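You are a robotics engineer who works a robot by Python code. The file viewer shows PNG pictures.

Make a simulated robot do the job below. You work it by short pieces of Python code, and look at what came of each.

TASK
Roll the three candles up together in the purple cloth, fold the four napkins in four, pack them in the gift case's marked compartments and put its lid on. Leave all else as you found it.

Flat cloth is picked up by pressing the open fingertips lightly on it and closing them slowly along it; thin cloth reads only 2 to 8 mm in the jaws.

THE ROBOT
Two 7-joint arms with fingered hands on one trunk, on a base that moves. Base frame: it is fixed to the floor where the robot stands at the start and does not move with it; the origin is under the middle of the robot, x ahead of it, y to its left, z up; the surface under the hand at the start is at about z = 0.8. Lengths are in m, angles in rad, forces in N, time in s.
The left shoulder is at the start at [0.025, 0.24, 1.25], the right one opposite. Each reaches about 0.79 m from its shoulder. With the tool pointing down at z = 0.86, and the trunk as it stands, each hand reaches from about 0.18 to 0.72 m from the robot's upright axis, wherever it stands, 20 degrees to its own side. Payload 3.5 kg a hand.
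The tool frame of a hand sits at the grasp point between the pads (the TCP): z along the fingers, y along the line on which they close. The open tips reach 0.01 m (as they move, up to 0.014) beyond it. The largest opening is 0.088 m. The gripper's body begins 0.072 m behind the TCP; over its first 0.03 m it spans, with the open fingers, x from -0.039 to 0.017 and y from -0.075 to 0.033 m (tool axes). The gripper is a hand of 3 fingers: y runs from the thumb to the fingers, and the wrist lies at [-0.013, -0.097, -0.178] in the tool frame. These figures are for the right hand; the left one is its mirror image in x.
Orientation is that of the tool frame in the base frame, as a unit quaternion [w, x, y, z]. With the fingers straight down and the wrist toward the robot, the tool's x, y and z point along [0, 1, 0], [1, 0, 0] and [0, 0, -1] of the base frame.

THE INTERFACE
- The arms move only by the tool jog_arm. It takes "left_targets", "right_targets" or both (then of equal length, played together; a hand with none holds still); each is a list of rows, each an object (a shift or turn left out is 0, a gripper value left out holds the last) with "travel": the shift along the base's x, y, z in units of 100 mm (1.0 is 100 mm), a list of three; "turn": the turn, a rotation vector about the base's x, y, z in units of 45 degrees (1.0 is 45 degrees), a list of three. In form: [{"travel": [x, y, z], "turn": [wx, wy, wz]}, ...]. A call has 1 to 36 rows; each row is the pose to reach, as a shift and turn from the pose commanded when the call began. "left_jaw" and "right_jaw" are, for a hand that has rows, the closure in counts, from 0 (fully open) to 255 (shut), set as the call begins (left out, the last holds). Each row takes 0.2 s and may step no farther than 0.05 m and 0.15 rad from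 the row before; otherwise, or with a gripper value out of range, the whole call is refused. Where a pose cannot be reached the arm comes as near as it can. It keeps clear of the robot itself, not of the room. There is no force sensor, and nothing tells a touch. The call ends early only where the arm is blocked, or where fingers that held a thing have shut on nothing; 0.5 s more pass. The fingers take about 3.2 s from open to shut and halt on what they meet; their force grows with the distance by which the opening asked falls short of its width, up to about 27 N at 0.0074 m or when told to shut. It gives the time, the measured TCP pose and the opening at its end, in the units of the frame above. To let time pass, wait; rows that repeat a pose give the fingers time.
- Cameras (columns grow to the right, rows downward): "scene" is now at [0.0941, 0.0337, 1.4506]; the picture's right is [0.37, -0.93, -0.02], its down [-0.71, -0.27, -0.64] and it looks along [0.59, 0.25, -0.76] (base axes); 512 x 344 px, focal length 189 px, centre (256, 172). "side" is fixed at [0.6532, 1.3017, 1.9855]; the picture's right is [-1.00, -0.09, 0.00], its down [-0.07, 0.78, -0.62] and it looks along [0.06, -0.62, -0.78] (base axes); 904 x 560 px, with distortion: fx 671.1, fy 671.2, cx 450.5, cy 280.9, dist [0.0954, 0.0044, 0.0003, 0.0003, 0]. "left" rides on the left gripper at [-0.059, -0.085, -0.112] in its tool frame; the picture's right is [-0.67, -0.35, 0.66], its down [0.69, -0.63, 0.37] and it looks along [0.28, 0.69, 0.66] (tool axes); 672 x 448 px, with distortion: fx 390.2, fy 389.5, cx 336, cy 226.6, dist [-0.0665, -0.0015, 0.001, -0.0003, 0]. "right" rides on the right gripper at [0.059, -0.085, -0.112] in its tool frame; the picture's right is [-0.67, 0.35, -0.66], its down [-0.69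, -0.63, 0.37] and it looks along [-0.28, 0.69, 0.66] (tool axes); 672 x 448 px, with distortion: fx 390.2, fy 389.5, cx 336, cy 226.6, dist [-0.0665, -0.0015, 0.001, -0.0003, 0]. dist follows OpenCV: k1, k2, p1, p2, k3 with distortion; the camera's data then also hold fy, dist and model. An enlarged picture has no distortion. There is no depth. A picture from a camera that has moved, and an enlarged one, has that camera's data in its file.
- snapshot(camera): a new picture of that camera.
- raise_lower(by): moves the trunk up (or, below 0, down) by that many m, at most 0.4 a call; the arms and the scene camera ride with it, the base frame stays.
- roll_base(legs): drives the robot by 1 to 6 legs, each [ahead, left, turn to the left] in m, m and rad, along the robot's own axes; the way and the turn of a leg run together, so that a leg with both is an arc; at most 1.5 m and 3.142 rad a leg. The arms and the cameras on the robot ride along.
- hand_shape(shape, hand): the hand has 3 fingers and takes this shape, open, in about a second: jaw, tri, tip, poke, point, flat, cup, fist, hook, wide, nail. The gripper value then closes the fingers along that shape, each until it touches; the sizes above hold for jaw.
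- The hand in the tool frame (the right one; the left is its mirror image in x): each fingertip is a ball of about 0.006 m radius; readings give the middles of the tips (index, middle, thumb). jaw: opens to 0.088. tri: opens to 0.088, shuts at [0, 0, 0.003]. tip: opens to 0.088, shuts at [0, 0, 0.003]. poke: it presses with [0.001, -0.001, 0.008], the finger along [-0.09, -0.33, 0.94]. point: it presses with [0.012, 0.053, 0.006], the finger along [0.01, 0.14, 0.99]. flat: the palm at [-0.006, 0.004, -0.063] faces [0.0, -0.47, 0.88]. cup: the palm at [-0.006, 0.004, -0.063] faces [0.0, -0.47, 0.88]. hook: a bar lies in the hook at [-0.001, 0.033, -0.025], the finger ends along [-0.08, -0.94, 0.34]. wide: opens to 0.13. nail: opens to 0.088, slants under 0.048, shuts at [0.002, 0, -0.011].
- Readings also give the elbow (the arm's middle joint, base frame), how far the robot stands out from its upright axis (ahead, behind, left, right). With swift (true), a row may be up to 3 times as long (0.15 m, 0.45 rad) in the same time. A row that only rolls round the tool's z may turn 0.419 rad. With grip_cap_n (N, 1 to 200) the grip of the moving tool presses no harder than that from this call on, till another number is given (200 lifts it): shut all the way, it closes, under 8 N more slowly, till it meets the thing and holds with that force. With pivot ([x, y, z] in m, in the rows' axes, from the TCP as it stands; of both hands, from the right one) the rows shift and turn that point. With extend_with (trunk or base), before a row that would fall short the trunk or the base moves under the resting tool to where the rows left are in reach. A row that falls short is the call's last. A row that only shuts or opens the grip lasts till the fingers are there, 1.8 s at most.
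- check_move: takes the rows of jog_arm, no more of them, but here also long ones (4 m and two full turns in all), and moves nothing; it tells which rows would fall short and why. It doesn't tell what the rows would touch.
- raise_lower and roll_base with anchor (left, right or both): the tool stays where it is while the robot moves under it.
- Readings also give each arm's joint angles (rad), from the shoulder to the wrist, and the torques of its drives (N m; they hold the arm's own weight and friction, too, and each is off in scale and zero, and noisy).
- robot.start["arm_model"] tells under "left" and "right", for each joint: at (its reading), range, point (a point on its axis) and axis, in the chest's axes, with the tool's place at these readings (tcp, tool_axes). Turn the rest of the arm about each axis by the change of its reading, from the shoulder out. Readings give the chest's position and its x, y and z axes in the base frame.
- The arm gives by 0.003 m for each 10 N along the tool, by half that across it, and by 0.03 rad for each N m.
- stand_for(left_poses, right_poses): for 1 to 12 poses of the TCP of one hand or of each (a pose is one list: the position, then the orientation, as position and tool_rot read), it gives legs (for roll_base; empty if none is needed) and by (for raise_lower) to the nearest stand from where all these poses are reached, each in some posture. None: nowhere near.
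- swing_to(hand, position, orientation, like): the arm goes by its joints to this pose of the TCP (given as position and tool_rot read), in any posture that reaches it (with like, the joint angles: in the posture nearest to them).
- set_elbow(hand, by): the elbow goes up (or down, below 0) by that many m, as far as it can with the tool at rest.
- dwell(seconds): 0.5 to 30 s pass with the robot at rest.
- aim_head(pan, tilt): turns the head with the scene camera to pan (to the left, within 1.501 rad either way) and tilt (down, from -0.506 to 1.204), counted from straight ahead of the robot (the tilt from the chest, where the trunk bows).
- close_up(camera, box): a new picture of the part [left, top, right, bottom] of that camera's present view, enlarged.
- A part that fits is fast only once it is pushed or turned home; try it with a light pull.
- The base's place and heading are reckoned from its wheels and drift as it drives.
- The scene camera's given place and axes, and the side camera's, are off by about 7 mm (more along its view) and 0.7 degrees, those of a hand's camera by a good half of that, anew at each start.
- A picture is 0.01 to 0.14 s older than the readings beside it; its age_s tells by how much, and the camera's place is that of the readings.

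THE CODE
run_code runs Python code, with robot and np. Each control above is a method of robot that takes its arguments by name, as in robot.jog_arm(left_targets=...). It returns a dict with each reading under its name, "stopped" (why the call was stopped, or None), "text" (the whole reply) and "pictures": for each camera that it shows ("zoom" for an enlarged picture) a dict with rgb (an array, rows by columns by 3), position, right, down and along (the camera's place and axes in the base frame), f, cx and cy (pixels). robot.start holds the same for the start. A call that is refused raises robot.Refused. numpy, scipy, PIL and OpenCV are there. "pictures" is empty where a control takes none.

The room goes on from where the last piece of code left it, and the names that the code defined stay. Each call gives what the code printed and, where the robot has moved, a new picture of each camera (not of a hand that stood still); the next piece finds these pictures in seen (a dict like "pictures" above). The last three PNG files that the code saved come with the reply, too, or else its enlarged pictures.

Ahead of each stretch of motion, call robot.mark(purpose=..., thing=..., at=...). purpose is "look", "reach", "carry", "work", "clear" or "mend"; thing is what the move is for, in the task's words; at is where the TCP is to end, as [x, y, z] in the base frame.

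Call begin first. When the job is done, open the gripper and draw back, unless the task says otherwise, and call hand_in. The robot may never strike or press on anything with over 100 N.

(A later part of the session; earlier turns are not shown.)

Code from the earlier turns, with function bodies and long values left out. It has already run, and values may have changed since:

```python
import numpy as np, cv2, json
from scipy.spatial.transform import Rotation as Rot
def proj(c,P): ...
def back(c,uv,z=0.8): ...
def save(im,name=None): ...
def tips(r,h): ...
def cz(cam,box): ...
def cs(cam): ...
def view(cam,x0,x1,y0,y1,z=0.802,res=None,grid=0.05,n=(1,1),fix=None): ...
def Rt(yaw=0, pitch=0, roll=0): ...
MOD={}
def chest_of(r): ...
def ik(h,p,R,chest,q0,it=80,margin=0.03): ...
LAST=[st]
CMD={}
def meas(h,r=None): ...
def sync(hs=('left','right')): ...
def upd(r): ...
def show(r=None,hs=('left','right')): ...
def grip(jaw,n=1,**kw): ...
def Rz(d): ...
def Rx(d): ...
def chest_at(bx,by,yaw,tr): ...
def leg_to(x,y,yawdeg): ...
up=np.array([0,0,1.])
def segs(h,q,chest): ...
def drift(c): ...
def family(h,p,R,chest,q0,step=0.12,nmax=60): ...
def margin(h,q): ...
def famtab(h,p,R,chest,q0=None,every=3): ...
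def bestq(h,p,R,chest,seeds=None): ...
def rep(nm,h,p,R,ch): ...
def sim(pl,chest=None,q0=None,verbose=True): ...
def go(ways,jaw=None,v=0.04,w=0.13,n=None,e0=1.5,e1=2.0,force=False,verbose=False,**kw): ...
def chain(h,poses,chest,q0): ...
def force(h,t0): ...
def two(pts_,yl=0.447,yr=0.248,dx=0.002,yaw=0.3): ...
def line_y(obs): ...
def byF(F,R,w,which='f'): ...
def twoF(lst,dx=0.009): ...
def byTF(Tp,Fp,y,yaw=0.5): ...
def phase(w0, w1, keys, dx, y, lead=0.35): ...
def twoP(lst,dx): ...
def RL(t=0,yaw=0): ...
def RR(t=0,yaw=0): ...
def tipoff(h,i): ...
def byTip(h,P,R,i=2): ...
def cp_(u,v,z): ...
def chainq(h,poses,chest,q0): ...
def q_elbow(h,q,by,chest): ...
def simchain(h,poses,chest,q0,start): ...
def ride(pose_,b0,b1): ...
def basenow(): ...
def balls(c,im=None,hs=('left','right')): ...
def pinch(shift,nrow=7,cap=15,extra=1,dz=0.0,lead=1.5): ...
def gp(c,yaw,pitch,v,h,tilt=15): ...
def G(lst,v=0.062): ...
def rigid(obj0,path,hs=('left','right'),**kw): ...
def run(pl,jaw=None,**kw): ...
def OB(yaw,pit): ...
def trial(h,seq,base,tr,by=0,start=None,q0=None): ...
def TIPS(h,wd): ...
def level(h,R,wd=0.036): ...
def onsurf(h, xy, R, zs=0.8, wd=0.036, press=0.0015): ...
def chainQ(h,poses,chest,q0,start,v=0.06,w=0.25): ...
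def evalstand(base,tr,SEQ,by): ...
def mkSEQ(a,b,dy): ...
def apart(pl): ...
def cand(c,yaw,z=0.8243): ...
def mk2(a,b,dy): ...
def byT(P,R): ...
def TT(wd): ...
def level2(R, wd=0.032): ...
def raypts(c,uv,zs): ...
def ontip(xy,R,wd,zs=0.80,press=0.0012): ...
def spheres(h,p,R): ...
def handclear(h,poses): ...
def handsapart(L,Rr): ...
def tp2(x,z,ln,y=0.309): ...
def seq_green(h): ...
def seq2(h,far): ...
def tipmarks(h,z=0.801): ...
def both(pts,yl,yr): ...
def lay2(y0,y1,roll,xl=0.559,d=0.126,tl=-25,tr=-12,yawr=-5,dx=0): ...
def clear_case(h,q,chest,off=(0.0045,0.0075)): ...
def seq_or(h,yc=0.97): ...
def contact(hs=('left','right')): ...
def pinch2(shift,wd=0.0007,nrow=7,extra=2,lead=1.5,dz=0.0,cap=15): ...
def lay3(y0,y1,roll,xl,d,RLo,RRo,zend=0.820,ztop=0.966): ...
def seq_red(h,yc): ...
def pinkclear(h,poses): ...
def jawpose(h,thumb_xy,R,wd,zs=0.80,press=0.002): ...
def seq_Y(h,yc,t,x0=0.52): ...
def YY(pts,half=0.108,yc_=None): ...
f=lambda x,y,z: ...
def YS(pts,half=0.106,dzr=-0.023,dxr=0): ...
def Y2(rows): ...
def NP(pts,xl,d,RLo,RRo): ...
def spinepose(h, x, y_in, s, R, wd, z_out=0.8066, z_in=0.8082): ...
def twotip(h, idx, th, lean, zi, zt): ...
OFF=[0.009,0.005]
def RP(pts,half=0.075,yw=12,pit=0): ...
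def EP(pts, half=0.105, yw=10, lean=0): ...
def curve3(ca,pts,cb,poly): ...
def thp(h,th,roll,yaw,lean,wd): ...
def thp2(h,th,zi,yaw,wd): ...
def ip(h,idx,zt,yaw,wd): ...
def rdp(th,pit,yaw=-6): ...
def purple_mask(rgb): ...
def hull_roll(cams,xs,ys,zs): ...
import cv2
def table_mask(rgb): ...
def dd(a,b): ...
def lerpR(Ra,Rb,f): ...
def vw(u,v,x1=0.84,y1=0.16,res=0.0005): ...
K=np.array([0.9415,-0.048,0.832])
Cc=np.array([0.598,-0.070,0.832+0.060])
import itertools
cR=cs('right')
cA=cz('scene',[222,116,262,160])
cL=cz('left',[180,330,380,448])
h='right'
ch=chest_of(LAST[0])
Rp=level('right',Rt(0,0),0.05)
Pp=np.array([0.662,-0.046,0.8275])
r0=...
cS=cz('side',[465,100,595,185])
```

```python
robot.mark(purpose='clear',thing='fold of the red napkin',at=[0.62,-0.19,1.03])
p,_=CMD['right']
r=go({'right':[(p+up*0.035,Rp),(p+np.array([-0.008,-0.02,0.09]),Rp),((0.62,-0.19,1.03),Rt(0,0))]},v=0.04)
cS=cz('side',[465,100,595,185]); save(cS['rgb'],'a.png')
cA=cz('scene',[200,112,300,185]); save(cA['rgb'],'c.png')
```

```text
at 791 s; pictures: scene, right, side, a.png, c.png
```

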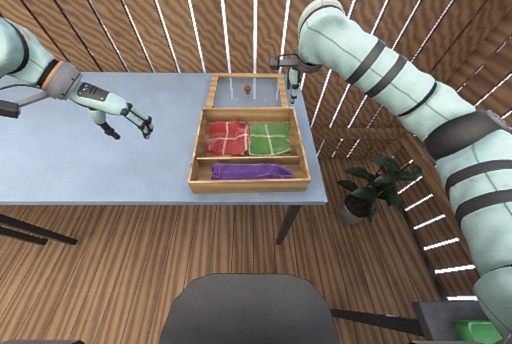

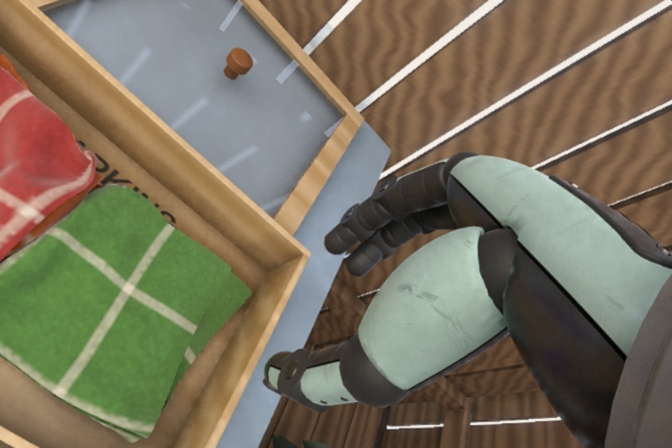

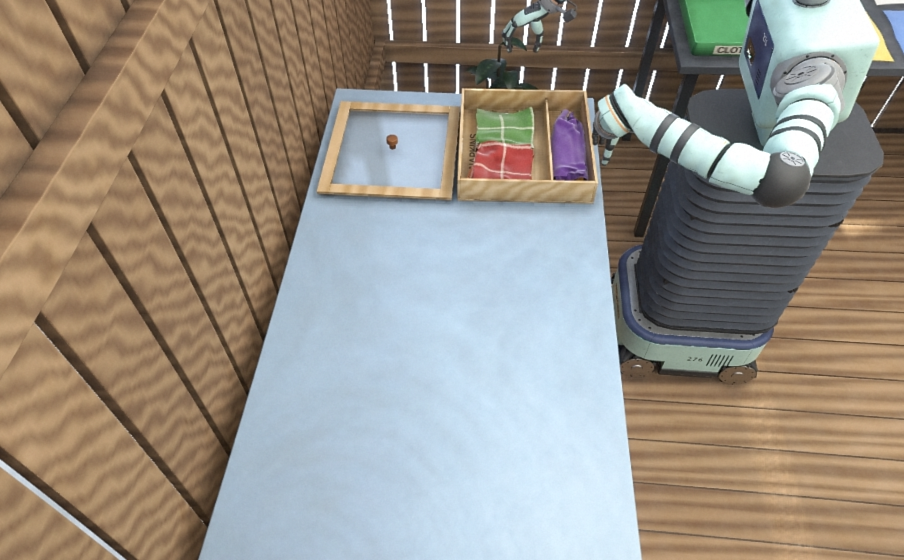

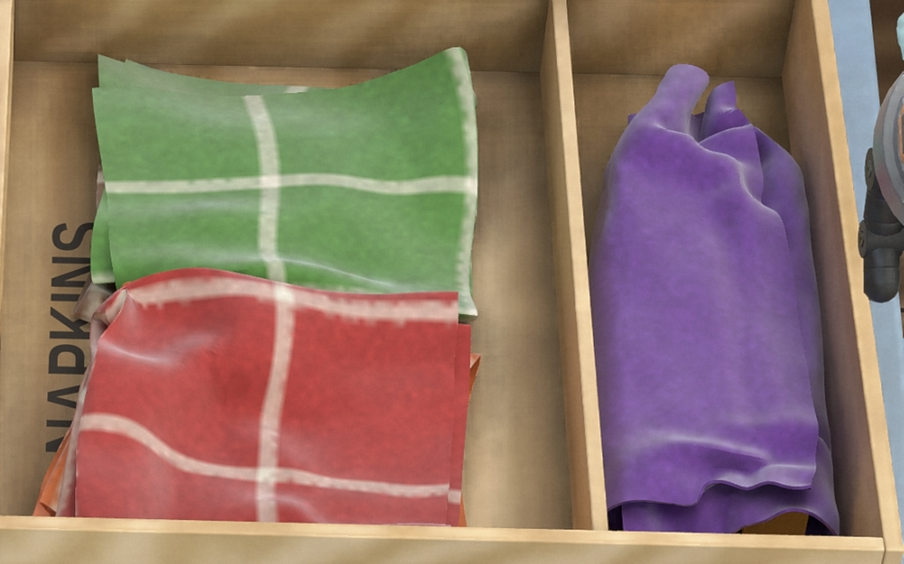

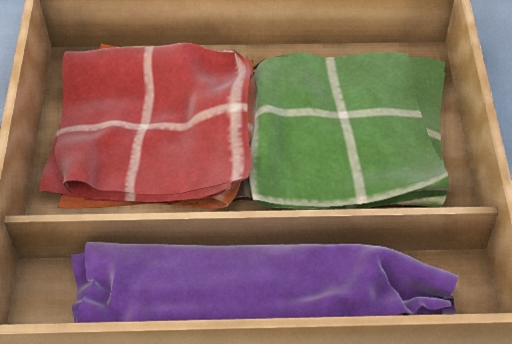

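```python
cR=cz('right',[205,38,271,88]); save(cR['rgb'],'a.png')
cK=cz('side',[365,120,420,165])
cA=cz('scene',[226,76,268,104]); save(cA['rgb'],'b.png')
ch=chest_of(LAST[0]); base=(0.13,0.15,1.0)
for h,eb in (('left',0),('right',0.04)):
    q=np.array(LAST[0][h+'_joint angles'])
    if eb: q=q_elbow(h,q,eb,ch)
    for tr in (-0.10,-0.14,-0.18,-0.23):
        ch2=chest_at(*base,tr); st=ride((CMD[h][0]+up*(tr+0.10),CMD[h][1]),basenow(),base)
        q,e=ik(h,*st,ch2,q); mg=np.minimum(q-MOD[h]['lo'],MOD[h]['hi']-q)
        print(h,tr,st[0].round(3),round(e,4),q.round(2),mg.min().round(2),clear_case(h,q,ch2,OFF),segs(h,q,ch2)[3].round(3),handclear(h,[st]))
```

```text
left -0.1 [0.57  0.424 1.035] 0.0001 [ 1.17  1.53 -0.86  1.86  2.6  -1.43 -0.49] 0.26 (0.453, 0.39) [0.319 0.663 1.19 ] (np.float64(0.333), np.float64(0.259))
left -0.14 [0.57  0.424 0.995] 0.0 [ 1.18  1.6  -0.82  1.92  2.62 -1.4  -0.48] 0.24 (0.418, 0.346) [0.322 0.668 1.153] (np.float64(0.311), np.float64(0.219))
left -0.18 [0.57  0.424 0.955] 0.0 [ 1.19  1.68 -0.77  1.98  2.65 -1.38 -0.49] 0.21 (0.384, 0.297) [0.324 0.671 1.116] (np.float64(0.292), np.float64(0.179))
left -0.23 [0.57  0.424 0.905] 0.0001 [ 1.21  1.81 -0.7   2.07  2.72 -1.34 -0.51] 0.15 (0.343, 0.228) [0.325 0.673 1.073] (np.float64(0.275), np.float64(0.129))
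right -0.1 [0.749 0.054 1.03 ] 0.0001 [ 1.55  0.8  -1.08  1.54  1.51 -1.69  1.59] 0.98 (0.295, 0.362) [ 0.492 -0.193  1.164] (np.float64(0.16), np.float64(0.254))
right -0.14 [0.749 0.054 0.99 ] 0.0 [ 1.59  0.84 -1.06  1.62  1.53 -1.74  1.65] 0.89 (0.251, 0.318) [ 0.505 -0.2    1.12 ] (np.float64(0.12), np.float64(0.214))
right -0.18 [0.749 0.054 0.95 ] 0.0 [ 1.64  0.89 -1.05  1.7   1.57 -1.8   1.71] 0.81 (0.205, 0.272) [ 0.519 -0.208  1.076] (np.float64(0.08), np.float64(0.174))
right -0.23 [0.749 0.054 0.9  ] 0.0001 [ 1.74  0.96 -1.02  1.81  1.64 -1.89  1.81] 0.7 (0.144, 0.21) [ 0.541 -0.217  1.018] (np.float64(0.03), np.float64(0.124))
at 791 s; pictures: a.png, b.png
```

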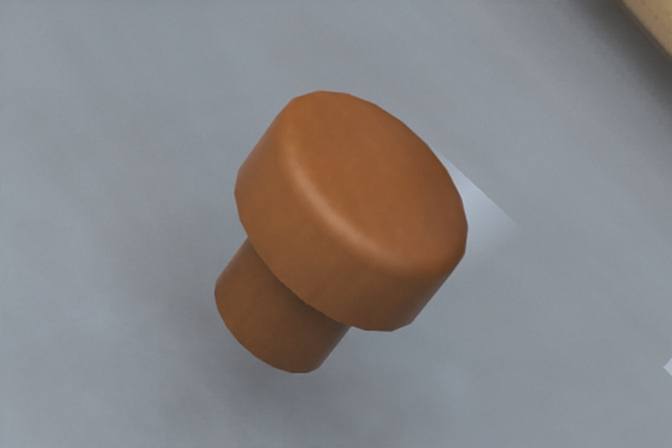

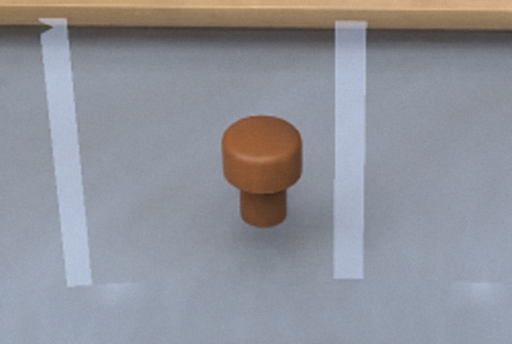

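```python
from scipy.optimize import least_squares
from scipy.spatial import ConvexHull
def knob_contour(c):
    rgb=cv2.GaussianBlur(c['rgb'],(3,3),0).astype(float)
    s=(rgb[...,0]-rgb[...,2])/(rgb.sum(2)+1)
    m=(s>0.10).astype(np.uint8)
    n,lab,st,cen=cv2.connectedComponentsWithStats(m)
    kc=proj(c,[KN])[0]; i=lab[int(kc[1]),int(kc[0])]
    cn=max(cv2.findContours((lab==i).astype(np.uint8),cv2.RETR_EXTERNAL,cv2.CHAIN_APPROX_NONE)[0],key=len)[:,0].astype(float)
    return cn[::max(1,len(cn)//120)]
def knob_sd(c,pts,x):
    cx,cy,zt,zh,zb,r1,r2=x; a=np.linspace(0,2*np.pi,48,endpoint=False)
    def ring(r,z): return np.c_[cx+r*np.cos(a),cy+r*np.sin(a),np.full(48,z)]
    out=[]
    for P in (np.r_[ring(r1-0.0025,zt),ring(r1-0.0007,zt-0.0007),ring(r1,zt-0.0025),ring(r1,zh)],np.r_[ring(r2,zh),ring(r2,zb)]):
        uv=proj(c,P); E=ConvexHull(uv).equations; out.append((pts@E[:,:2].T+E[:,2]).max(1))
    return np.minimum(*out)*np.linalg.norm(np.array(c['position'])-[cx,cy,zt])/c['f']*1000
KN=np.array([0.9415,-0.048,0.838])
CK=[cR,cA,drift(cK)]; PT=[knob_contour(c) for c in CK]
def rs(x):
    o=[]
    for i,(c,p) in enumerate(zip(CK,PT)):
        xx=x[:7].copy()
        if i==2: xx[:2]+=x[7:9]
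        o.append(knob_sd(c,p,xx))
    return np.r_[np.concatenate(o),x[7:9]*1000]
s=least_squares(rs,[0.9415,-0.048,0.847,0.834,0.815,0.015,0.009,0,0],diff_step=1e-4,x_scale=0.001,loss='soft_l1')
print(s.x.round(4),np.sqrt(np.mean(s.fun**2)))
q=q_elbow('left',LAST[0]['left_joint angles'],-0.05,ch)
for tr in (-0.14,-0.18,-0.23):
    ch2=chest_at(*base,tr); st=ride((CMD['left'][0]+up*(tr+0.10),CMD['left'][1]),basenow(),base); q,e=ik('left',*st,ch2,q)
print(q.round(2),clear_case('left',q,ch2,OFF))
```

```text
[ 0.9414 -0.0491  0.8439  0.8297  0.8117  0.0145  0.0084  0.0015 -0.0024] 0.9593140433725973
[ 0.84  1.66 -0.21  2.05  2.65 -1.5  -0.33] (0.346, 0.225)
at 791 s; pictures: none, as the robot has not moved
```

```python
robot.mark(purpose='reach',thing="knob of the gift case's lid",at=[0.9415,-0.049,0.838])
r=upd(robot.set_elbow(hand='right',by=0.04)); sync(); print(r['stopped'])
r=upd(robot.roll_base(legs=[leg_to(0.125,0.14,1.0)])); sync(); print(r['stopped'])
show()
if not r['stopped']:
    r=upd(robot.raise_lower(by=-0.13)); sync(); print(r['stopped'])
show()
save(view('scene',0.38,1.16,-0.30,0.20,z=0.868,res=0.0008,grid=0.02),'b.png')
```

```text
None
None
left p [0.5668 0.4216 1.0347] err mm [0. 0. 0.] ang 0.0 w 0.0493 elb [0.312, 0.659, 1.195] q [1.148, 1.541, -0.855, 1.873, 2.604, -1.414, -0.501]
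right p [0.7469 0.0518 1.0303] err mm [0. 0. 0.] ang 0.0 w 0.0482 elb [0.488, -0.199, 1.168] q [1.538, 0.799, -1.079, 1.555, 1.501, -1.688, 1.602]
t 794.0 base [0.1317, 0.1473, 0.017] chest [0.1445, 0.1464, 1.1537] [0.9904, 0.0167, -0.137] trunk [-0.231, 0.224]
None
left p [0.5652 0.421  0.9071] err mm [0. 0. 0.] ang 0.0 w 0.0493 elb [0.321, 0.673, 1.055] q [0.869, 1.73, -0.318, 2.063, 2.672, -1.417, -0.428]
right p [0.7454 0.0512 0.9026] err mm [0. 0. 0.] ang 0.0 w 0.0482 elb [0.534, -0.223, 1.033] q [1.745, 0.963, -1.065, 1.826, 1.623, -1.845, 1.819]
t 796.2 base [0.1317, 0.1472, 0.017] chest [0.2004, 0.1466, 1.0106] [0.9458, 0.0158, -0.3243] trunk [-0.101, 0.354]
at 796 s; pictures: scene, right, left, side, b.png
```

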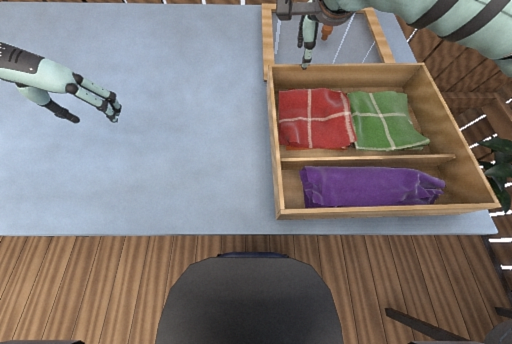

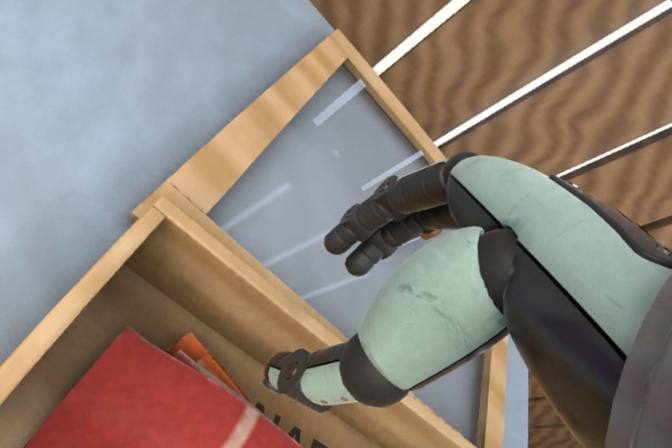

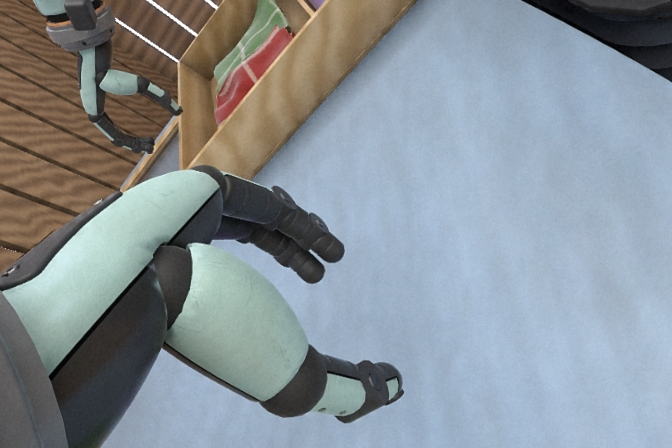

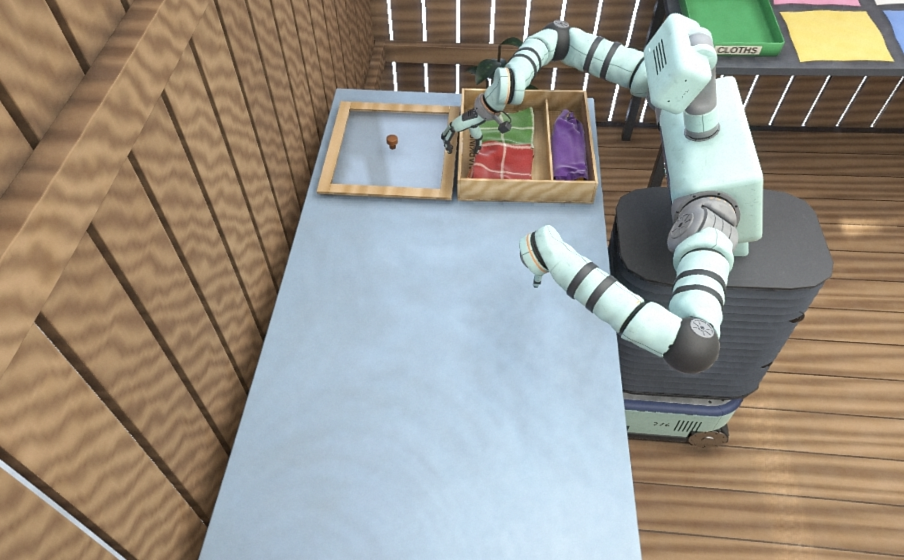

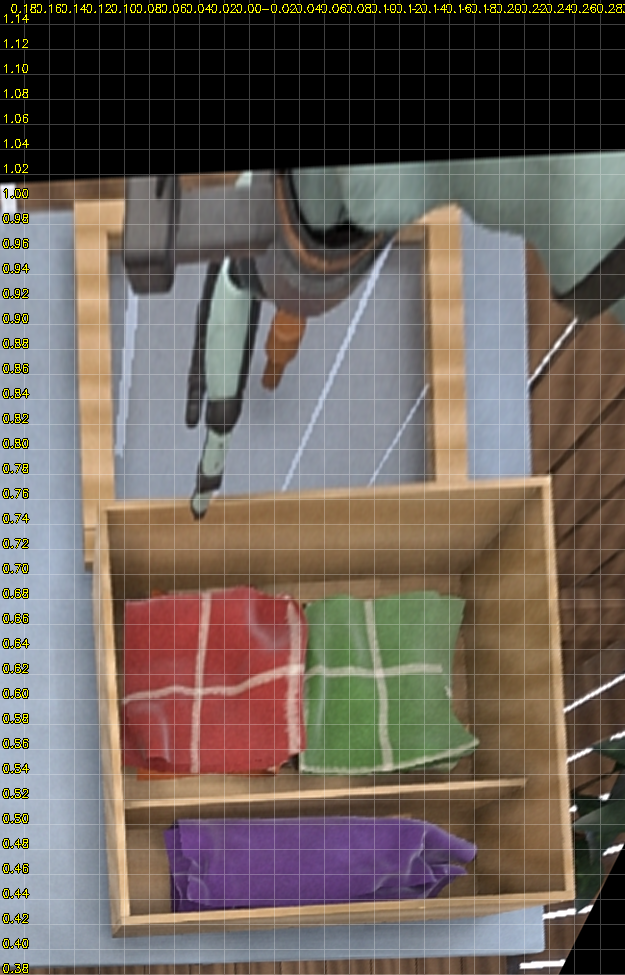

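```python
Rg=level('right',Rt(0,0),0.029)
print((TIPS('right',0.029)@Rg.T).round(4))
robot.mark(purpose='reach',thing="knob of the gift case's lid",at=[0.9425,-0.047,0.838])
r=go({'right':[((0.88,-0.02,0.90),Rg),((0.9415,-0.047,0.868),Rg)]},{'right':0.056},v=0.035,verbose=True)
show(hs=('right',))
c0=cs('right'); uv=proj(c0,[[0.9425,-0.047,0.83]])[0]; print(uv)
cR=cz('right',[uv[0]-75,uv[1]-50,uv[0]+75,uv[1]+50]); save(cR['rgb'],'a.png')
cK=cz('side',[355,100,440,165]); save(cK['rgb'],'b.png')
```

```text
[[ 0.02    0.0048 -0.0031]
 [ 0.021  -0.009  -0.0033]
 [-0.0207  0.     -0.0033]]
right OK rows 9 worst 0.0002 q [ 1.78  0.62 -0.94  0.59  1.42 -1.3   0.74] elbow [ 0.566 -0.128  1.012] arm to case/table [0.143 0.211] limit 4 0.56 step 0.21
right p [ 0.9429 -0.0461  0.8662] err mm [ 1.4  0.9 -1.8] ang 0.2 w 0.0533 elb [0.564, -0.13, 1.012] q [1.772, 0.627, -0.93, 0.613, 1.412, -1.309, 0.75]
t 799.0 base [0.1317, 0.1473, 0.017] chest [0.202, 0.1468, 1.0104] [0.9452, 0.0158, -0.326] trunk [-0.101, 0.354]
[272.5437 316.544 ]
at 799 s; pictures: scene, right, side, a.png, b.png
```

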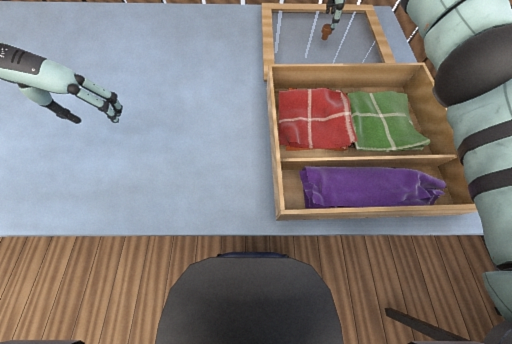

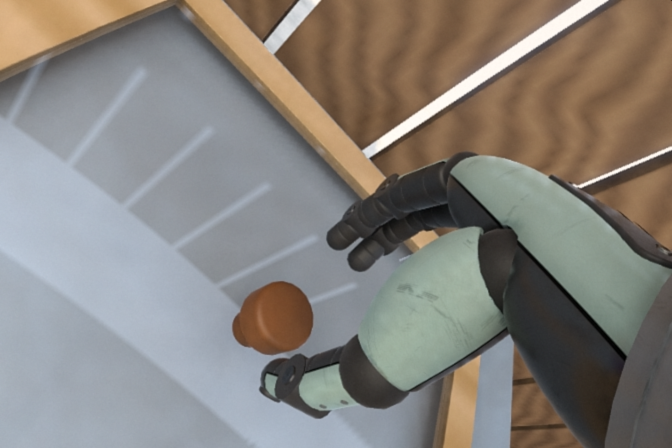

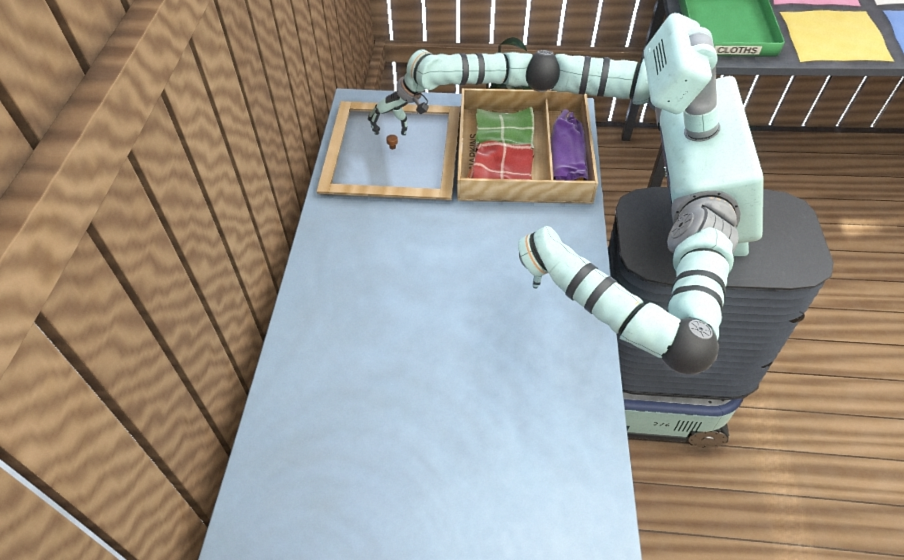

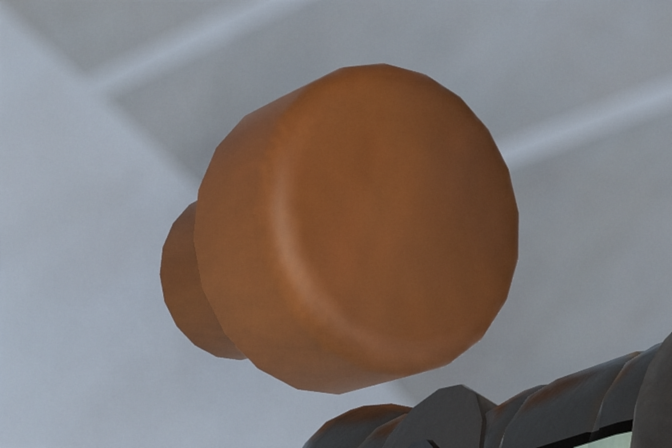

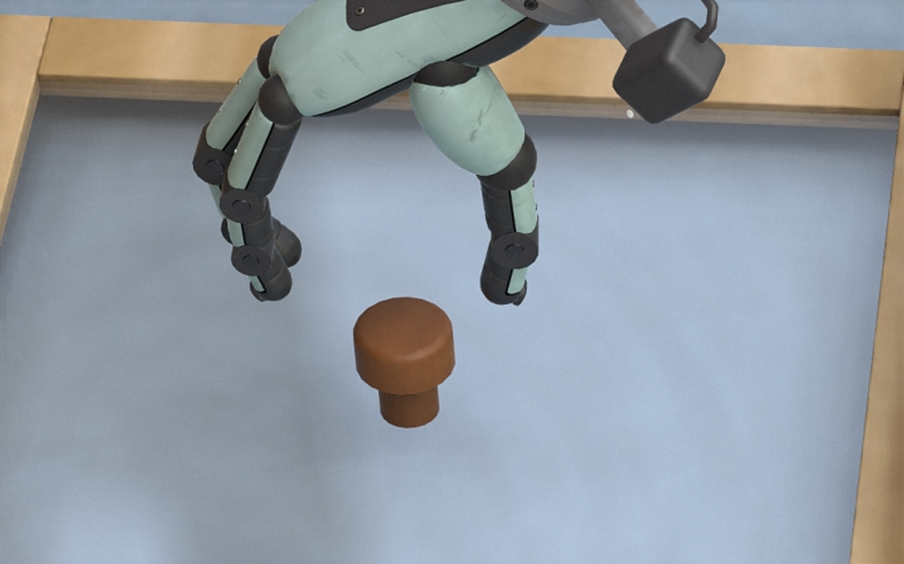

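```python
KN=np.array([0.9425,-0.047,0.838])
pR_=knob_contour(cR); pR_=pR_[pR_[:,1]<395]; pK=knob_contour(drift(cK))
dims=s.x[:7].copy()
def rs2(x,c,p):
    xx=dims.copy(); xx[:2]=x[:2]; 
    if len(x)>2: xx[2:5]+=x[2]-1
    return knob_sd(c,p,xx)
a=least_squares(rs2,[0.9425,-0.047],args=(cR,pR_),diff_step=1e-4,x_scale=0.001,loss='soft_l1'); print('right',a.x,np.sqrt(np.mean(a.fun**2)))
a=least_squares(rs2,[0.9425,-0.047,1.0],args=(cR,pR_),diff_step=1e-4,x_scale=0.001,loss='soft_l1'); print('right z free',a.x,np.sqrt(np.mean(a.fun**2)))
b=least_squares(rs2,[0.9425,-0.047],args=(drift(cK),pK),diff_step=1e-4,x_scale=0.001,loss='soft_l1'); print('side',b.x)
T=tips(LAST[0],'right'); print(T)
print('tips in side px',proj(drift(cK),T).round(0))
print('tips in right px',proj(c0,T).round(0))
def f3(x):
    xx=x[:7].copy(); x2=x[:7].copy(); x2[:2]+=x[7:9]
    return np.r_[knob_sd(cR,pR_,xx),knob_sd(drift(cK),pK,x2),x[7:9]*1000]
s3=least_squares(f3,np.r_[0.9425,-0.047,dims[2:],0,0],diff_step=1e-4,x_scale=0.001,loss='soft_l1'); print(s3.x.round(4),np.sqrt(np.mean(s3.fun**2)))
```

```text
right [ 0.94   -0.0468] 0.5054808186038114
right z free [ 0.9375 -0.045   1.0045] 0.09415191145884554
side [ 0.943  -0.0516]
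[[ 0.9772 -0.0413  0.8634]
 [ 0.9763 -0.0553  0.8626]
 [ 0.9086 -0.0462  0.8639]]
tips in side px [[278. 289.]
 [288. 261.]
 [510. 290.]]
tips in right px [[339. 233.]
 [357. 255.]
 [280. 373.]]
[ 0.9362 -0.044   0.8504  0.8367  0.8189  0.0143  0.0083  0.0051  0.0004] 0.32273923014083183
at 799 s; pictures: none, as the robot has not moved
```

```python
G=np.array([0.938,-0.0455,0.8412])
robot.mark(purpose='reach',thing="knob of the gift case's lid",at=G.tolist())
r=go({'right':[(G+np.array([0,0,0.012]),Rg),(G,Rg)]},{'right':0.046},v=0.012)
show(hs=('right',))
r=grip({'right':0.0},n=2,grip_cap_n=26)
r=grip({'right':0.0},n=3)
show(hs=('right',)); print(LAST[0]['right_fingertips']); print(tips(LAST[0],'right'))
cK=cz('side',[355,100,440,165]); save(cK['rgb'],'b.png')
save(cz('right',[240,200,440,400])['rgb'],'a.png')
```

```text
right p [ 0.9394 -0.0453  0.8389] err mm [ 1.4  0.2 -2.3] ang 0.2 w 0.0457 elb [0.562, -0.139, 0.996] q [1.714, 0.637, -0.939, 0.674, 1.379, -1.274, 0.784]
t 800.1 base [0.1317, 0.1472, 0.017] chest [0.202, 0.1467, 1.0104] [0.9453, 0.0158, -0.3259] trunk [-0.101, 0.354]
right p [ 0.9392 -0.0452  0.839 ] err mm [ 1.2  0.3 -2.2] ang 0.2 w 0.023 elb [0.562, -0.139, 0.996] q [1.714, 0.637, -0.939, 0.675, 1.379, -1.274, 0.785]
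t 802.6 base [0.1317, 0.1472, 0.017] chest [0.2018, 0.1467, 1.0104] [0.9453, 0.0157, -0.3258] trunk [-0.101, 0.354]
[[0.0049, 0.0181, 0.003], [-0.0088, 0.0169, 0.0021], [0.001, -0.0164, 0.0014]]
[[ 0.9573 -0.0403  0.8361]
 [ 0.9561 -0.054   0.837 ]
 [ 0.9228 -0.0442  0.8375]]
at 803 s; pictures: scene, right, side, b.png, a.png
```

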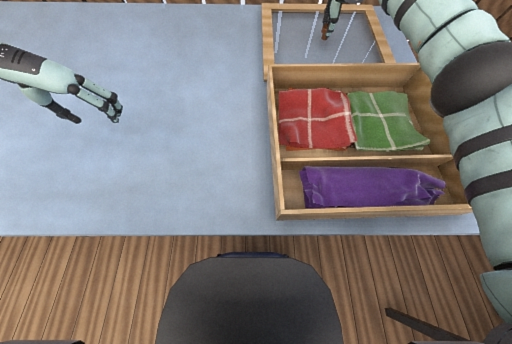

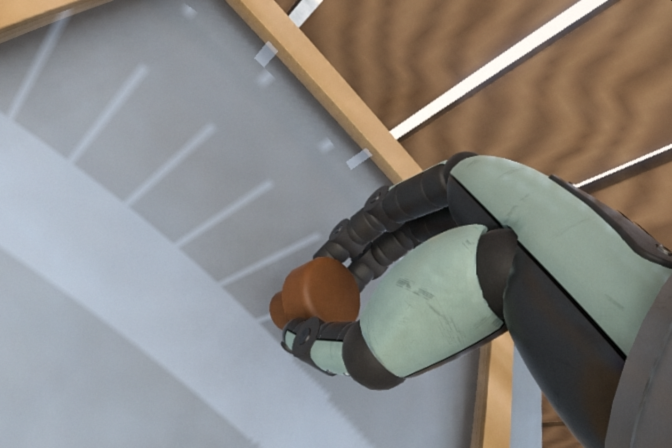

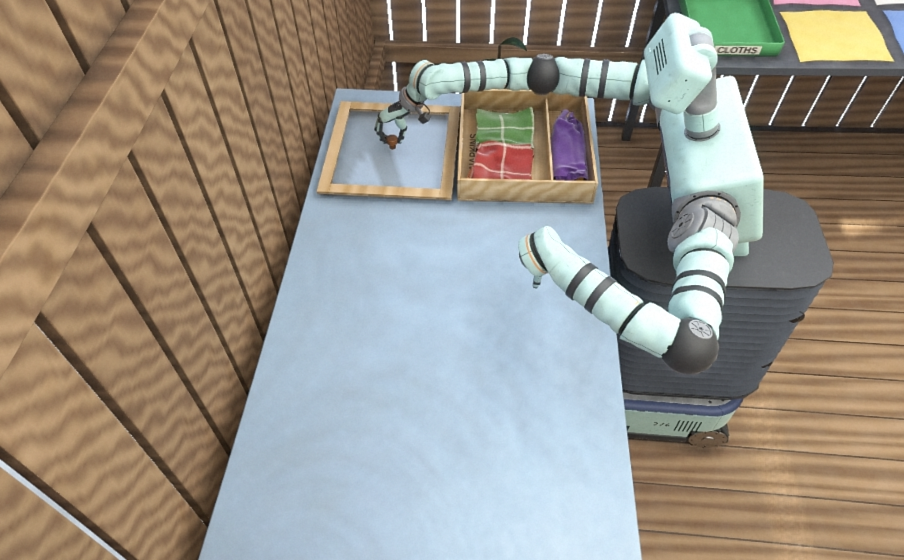

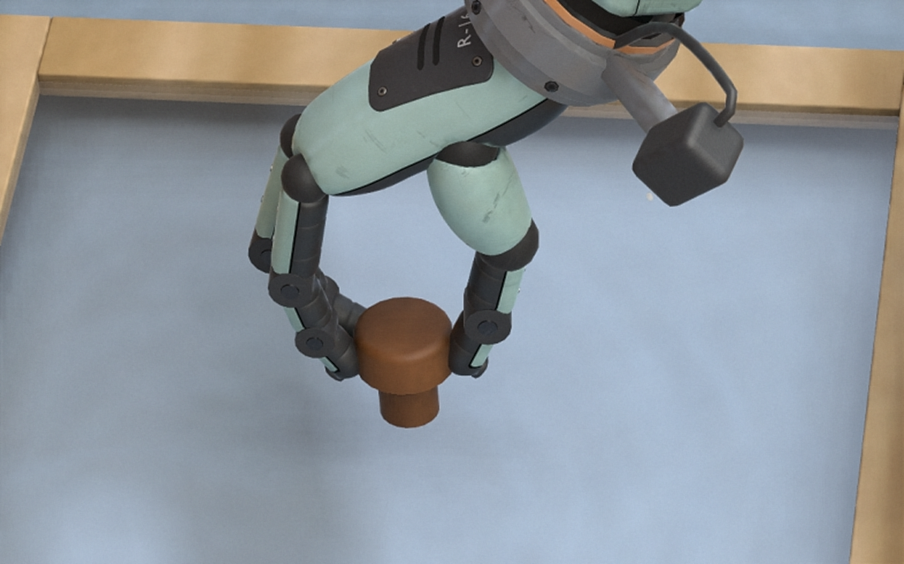

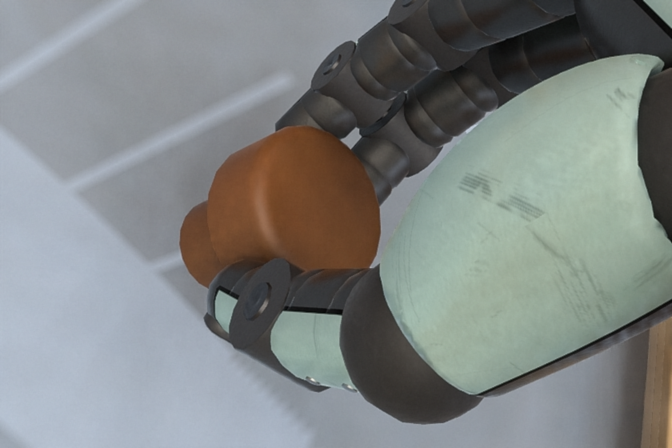

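```python
b0=cs('right')['rgb']; S0=cz('side',[310,60,610,215]); P0=meas('right')
tq0=np.array(LAST[0]['right_joint torques'])
robot.mark(purpose='carry',thing="the gift case's lid",at=[0.598,-0.068,0.90])
r=go({'right':[(G+np.array([0.002,0,0.006]),Rg),(G+np.array([0.003,0,0.018]),Rg)]},v=0.004)
show(hs=('right',)); print(LAST[0]['right_fingertips'], np.array(LAST[0]['right_joint torques'])-tq0)
b1=cs('right')['rgb']; S1=cz('side',[310,60,610,215])
save(np.hstack([b1,dd(b0,b1)]),'a.png'); save(np.vstack([S1['rgb'],dd(S0['rgb'],S1['rgb'])]),'b.png')
```

```text
right p [ 0.9429 -0.0445  0.8567] err mm [ 1.9  1.  -2.5] ang 0.3 w 0.0194 elb [0.564, -0.132, 1.007] q [1.752, 0.625, -0.923, 0.628, 1.395, -1.302, 0.761]
t 804.5 base [0.1317, 0.1472, 0.017] chest [0.203, 0.1466, 1.0103] [0.9449, 0.0158, -0.3269] trunk [-0.101, 0.354]
[[0.0033, 0.0184, 0.0032], [-0.0092, 0.0157, 0.0024], [0.0001, -0.0168, 0.0019]] [ 2.26  0.37  0.71  0.18 -0.08  0.1   0.08]
at 804 s; pictures: scene, right, side, a.png, b.png
```

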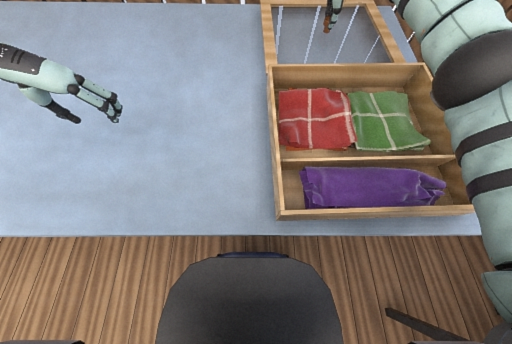

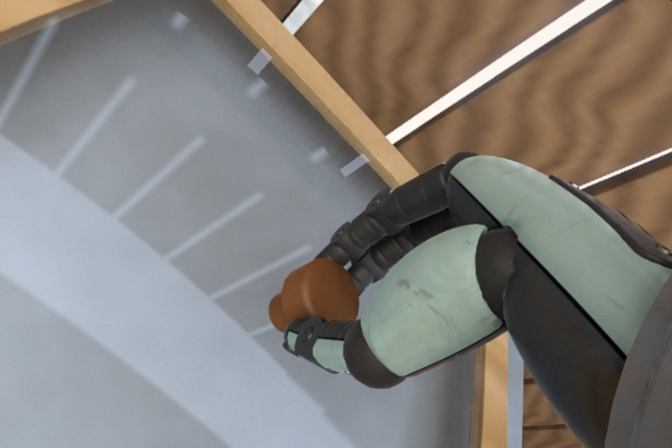

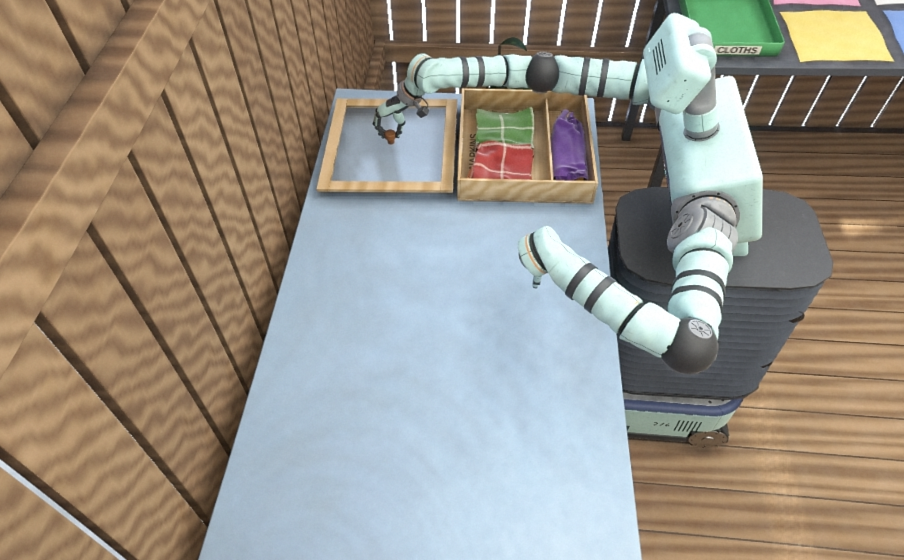

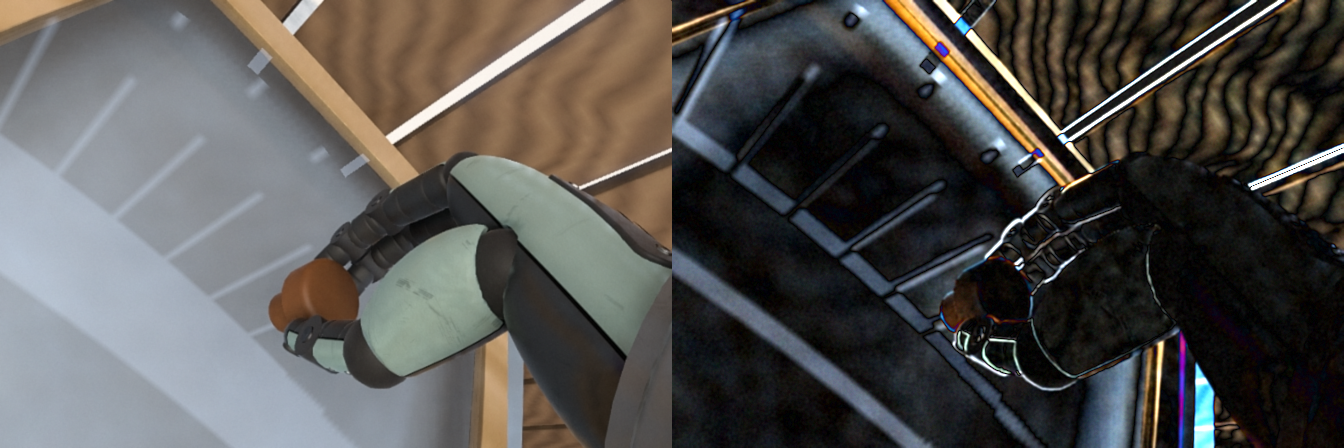

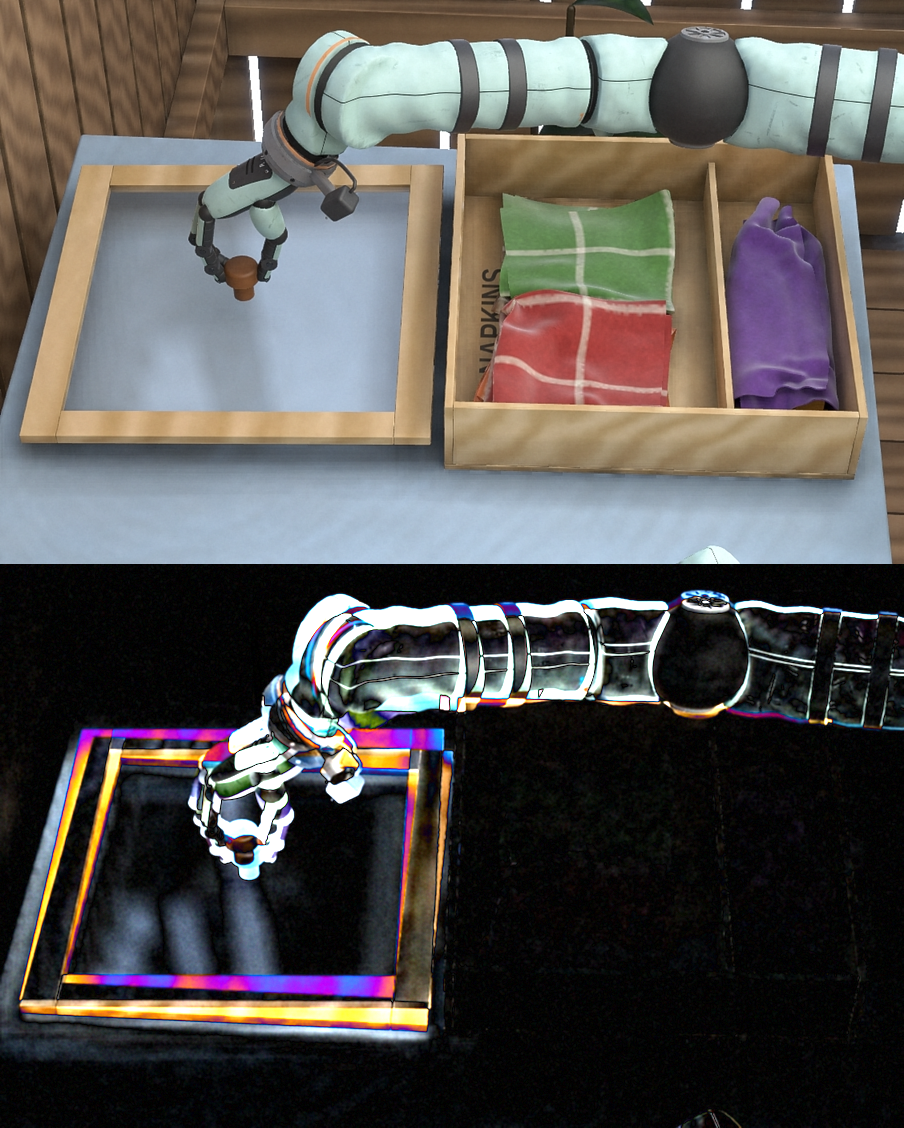

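```python
from scipy.ndimage import map_coordinates, gaussian_filter
def rect_edges(a,b,z,names='FNLR'):
    # a: half size in x, b: half size in y ; F(+x) N(-x) L(+y) R(-y)
    E={'F':([a,-b,z],[a,b,z]),'N':([-a,-b,z],[-a,b,z]),'L':([-a,b,z],[a,b,z]),'R':([-a,-b,z],[a,-b,z])}
    return [(np.array(E[k][0]),np.array(E[k][1])) for k in names]
def pose_of(x): return np.array(x[:3]), Rot.from_rotvec(np.radians(x[3:6])).as_matrix()
def edge_pts(edges,n=40,m=0.04):
    t=np.linspace(m,1-m,n)[:,None]
    return np.concatenate([a+(b-a)*t for a,b in edges]), np.concatenate([np.tile((b-a)/np.linalg.norm(b-a),(n,1)) for a,b in edges])
def search(c,P,D,rad,thr=2.0,sig=0.8):
    if '_g' not in c: c['_g']=np.dstack([gaussian_filter(c['rgb'][...,k].astype(float),sig) for k in range(3)])
    g=c['_g']; H,W=g.shape[:2]
    uv=proj(c,P); t=proj(c,P+D*0.002)-uv; t/=np.linalg.norm(t,axis=1)[:,None]; nn=np.c_[-t[:,1],t[:,0]]
    ss=np.arange(-rad,rad+0.01,0.25); prof=0
    for o in (-3,-1.5,0,1.5,3):
        Q=uv[:,None]+nn[:,None]*ss[None,:,None]+t[:,None]*o
        prof=prof+np.stack([map_coordinates(g[...,k],[Q[...,1],Q[...,0]],order=1,mode='nearest') for k in range(3)],-1)/5
    gr=np.linalg.norm(prof[:,4:]-prof[:,:-4],axis=2); sm=ss[2:-2]
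    i=gr.argmax(1); good=(gr.max(1)>thr)&(i>0)&(i<len(sm)-1)&(uv[:,0]>rad)&(uv[:,0]<W-rad)&(uv[:,1]>rad)&(uv[:,1]<H-rad)
    good&=((P-np.array(c['position']))@np.array(c['along']))>0.03
    return uv+nn*sm[i][:,None],nn,good
def track(x0,obs,free=range(6),rads=(6,4,3,2.5),n=40,prior=None):
    # obs: list of (camera, function(x)->edges in the body frame)
    x=np.array(x0,float); free=list(free)
    for rad in rads:
        M=[]
        for c,ef in obs:
            p,R=pose_of(x); P,D=edge_pts(ef(x),n); M.append(search(c,p+P@R.T,D@R.T,rad*c.get('_s',1)))
        def f(z):
            y=x.copy(); y[free]=z; p,R=pose_of(y); o=[]
            for (c,ef),(q,nn,g) in zip(obs,M):
                P,D=edge_pts(ef(y),n); o.append((((proj(c,p+P@R.T)-q)*nn).sum(1)/c.get('_s',1))[g])
            return np.concatenate(o)
        sc=np.array([0.001]*3+[0.3]*3+[0.001]*(len(x)-6))[free]
        s_=least_squares(lambda z:f(x[free]+z*sc),np.zeros(len(free)),loss='cauchy',f_scale=0.5,diff_step=None,jac='3-point')
        x[free]=x[free]+s_.x*sc
    track.res=s_.fun; return x
def draw(c,x,edges,col=(255,0,0),im=None):
    im=c['rgb'].copy() if im is None else im; p,R=pose_of(x); P,_=edge_pts(edges,30,0.0)
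    for (u,v),ok in zip(proj(c,p+P@R.T),((p+P@R.T-np.array(c['position']))@np.array(c['along']))>0.03):
        if ok and abs(u)<5000 and abs(v)<5000: cv2.circle(im,(int(round(u*8)),int(round(v*8))),8,col,-1,cv2.LINE_AA,3)
    return im
lidS=lambda x: rect_edges(x[6],x[7],0,'FNR')+rect_edges(x[6]-x[8],x[7]-x[8],0,'L')+rect_edges(x[6],x[7],-x[9],'L')
print(back(S0,[(80,175),(450,180),(430,453),(22,443)],0.816))
xl0=track([0.934,-0.050,0.816,0,0,1.1,0.168,0.18,0.030,0.008],[(S0,lidS)],free=[0,1,5,6,7,8,9]); print(xl0.round(4),np.median(abs(track.res)),len(track.res))
caseS=lambda x: rect_edges(x[6],x[7],0,'FNR')+rect_edges(x[6]-x[8],x[7]-x[8],0,'L')
xc0=track([0.5895,-0.073,0.868,0,0,2.8,0.168,0.18,0.007],[(S0,caseS)],free=[0,1,5,6,7],rads=(3,2.5,2)); print(xc0.round(4),np.median(abs(track.res)),len(track.res))
im=draw(S0,xl0,lidS(xl0)); im=draw(S0,xc0,caseS(xc0),(0,0,255),im); save(cv2.resize(im,None,fx=1.5,fy=1.5),'a.png')
```

```text
[[ 1.1175 -0.2251  0.816 ]
 [ 0.7732 -0.2467  0.816 ]
 [ 0.7605  0.1148  0.816 ]
 [ 1.0959  0.1318  0.816 ]]
[ 0.9256  0.3908  0.816   0.      0.      1.0953  0.168   0.6249  0.9184 -0.8688] 0.16989857652692575 91
[ 0.5899 -0.0729  0.868   0.      0.      2.7384  0.1683  0.18    0.007 ] 0.22046085925155312 132
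at 804 s; pictures: a.png
```

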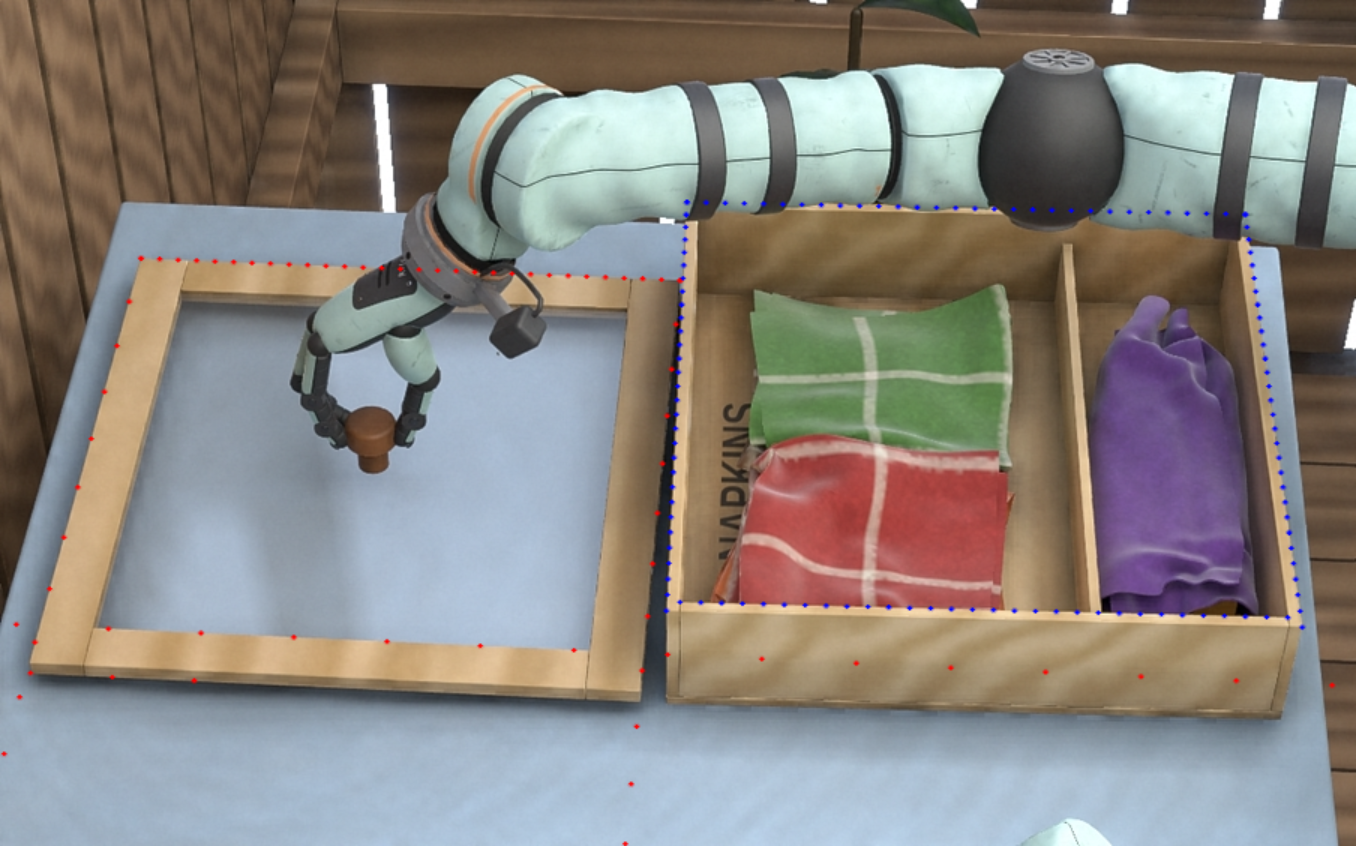

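```python
lidS=lambda x: rect_edges(x[6],x[7],0,'FNR')+rect_edges(x[6]-x[8],x[7]-x[8],0,'LFN')+rect_edges(x[6],x[7],-x[9],'L')
xl0=track([0.934,-0.051,0.816,0,0,1.1,0.168,0.18,0.030,0.008],[(S0,lidS)],free=[0,1,5,6,8,9],rads=(4,3,2)); print(xl0.round(4),np.median(abs(track.res)),len(track.res))
xl0f=track(xl0,[(S0,lidS)],rads=(2,2)); print('lying 6dof',xl0f.round(4),np.median(abs(track.res)))
xc0f=track(xc0,[(S0,caseS)],rads=(2,2)); print('case 6dof',xc0f.round(4),np.median(abs(track.res)))
x=xl0.copy(); x[:3]+=[0.003,0,0.017]; x[4]=2
xl1=track(x,[(S1,lidS)],rads=(7,5,3,2)); print('hanging',xl1.round(4),np.median(abs(track.res)))
save(cv2.resize(draw(S1,xl1,lidS(xl1)),None,fx=1.5,fy=1.5),'a.png')
```

```text
[ 0.9342 -0.0533  0.816   0.      0.      1.1314  0.1679  0.18    0.0295  0.0085] 0.21772718977646105 270
lying 6dof [ 0.9341 -0.0533  0.8162 -0.0994  0.0303  1.0999  0.1679  0.18    0.0295  0.0085] 0.22347986959498217
case 6dof [ 0.5899 -0.0731  0.8679 -0.0109  0.0728  2.734   0.1683  0.18    0.007 ] 0.2316102929823349
hanging [ 0.9372 -0.0533  0.8324 -0.0137  1.4382  2.9387  0.1679  0.18    0.0295  0.0085] 0.21692718167067404
at 804 s; pictures: a.png
```

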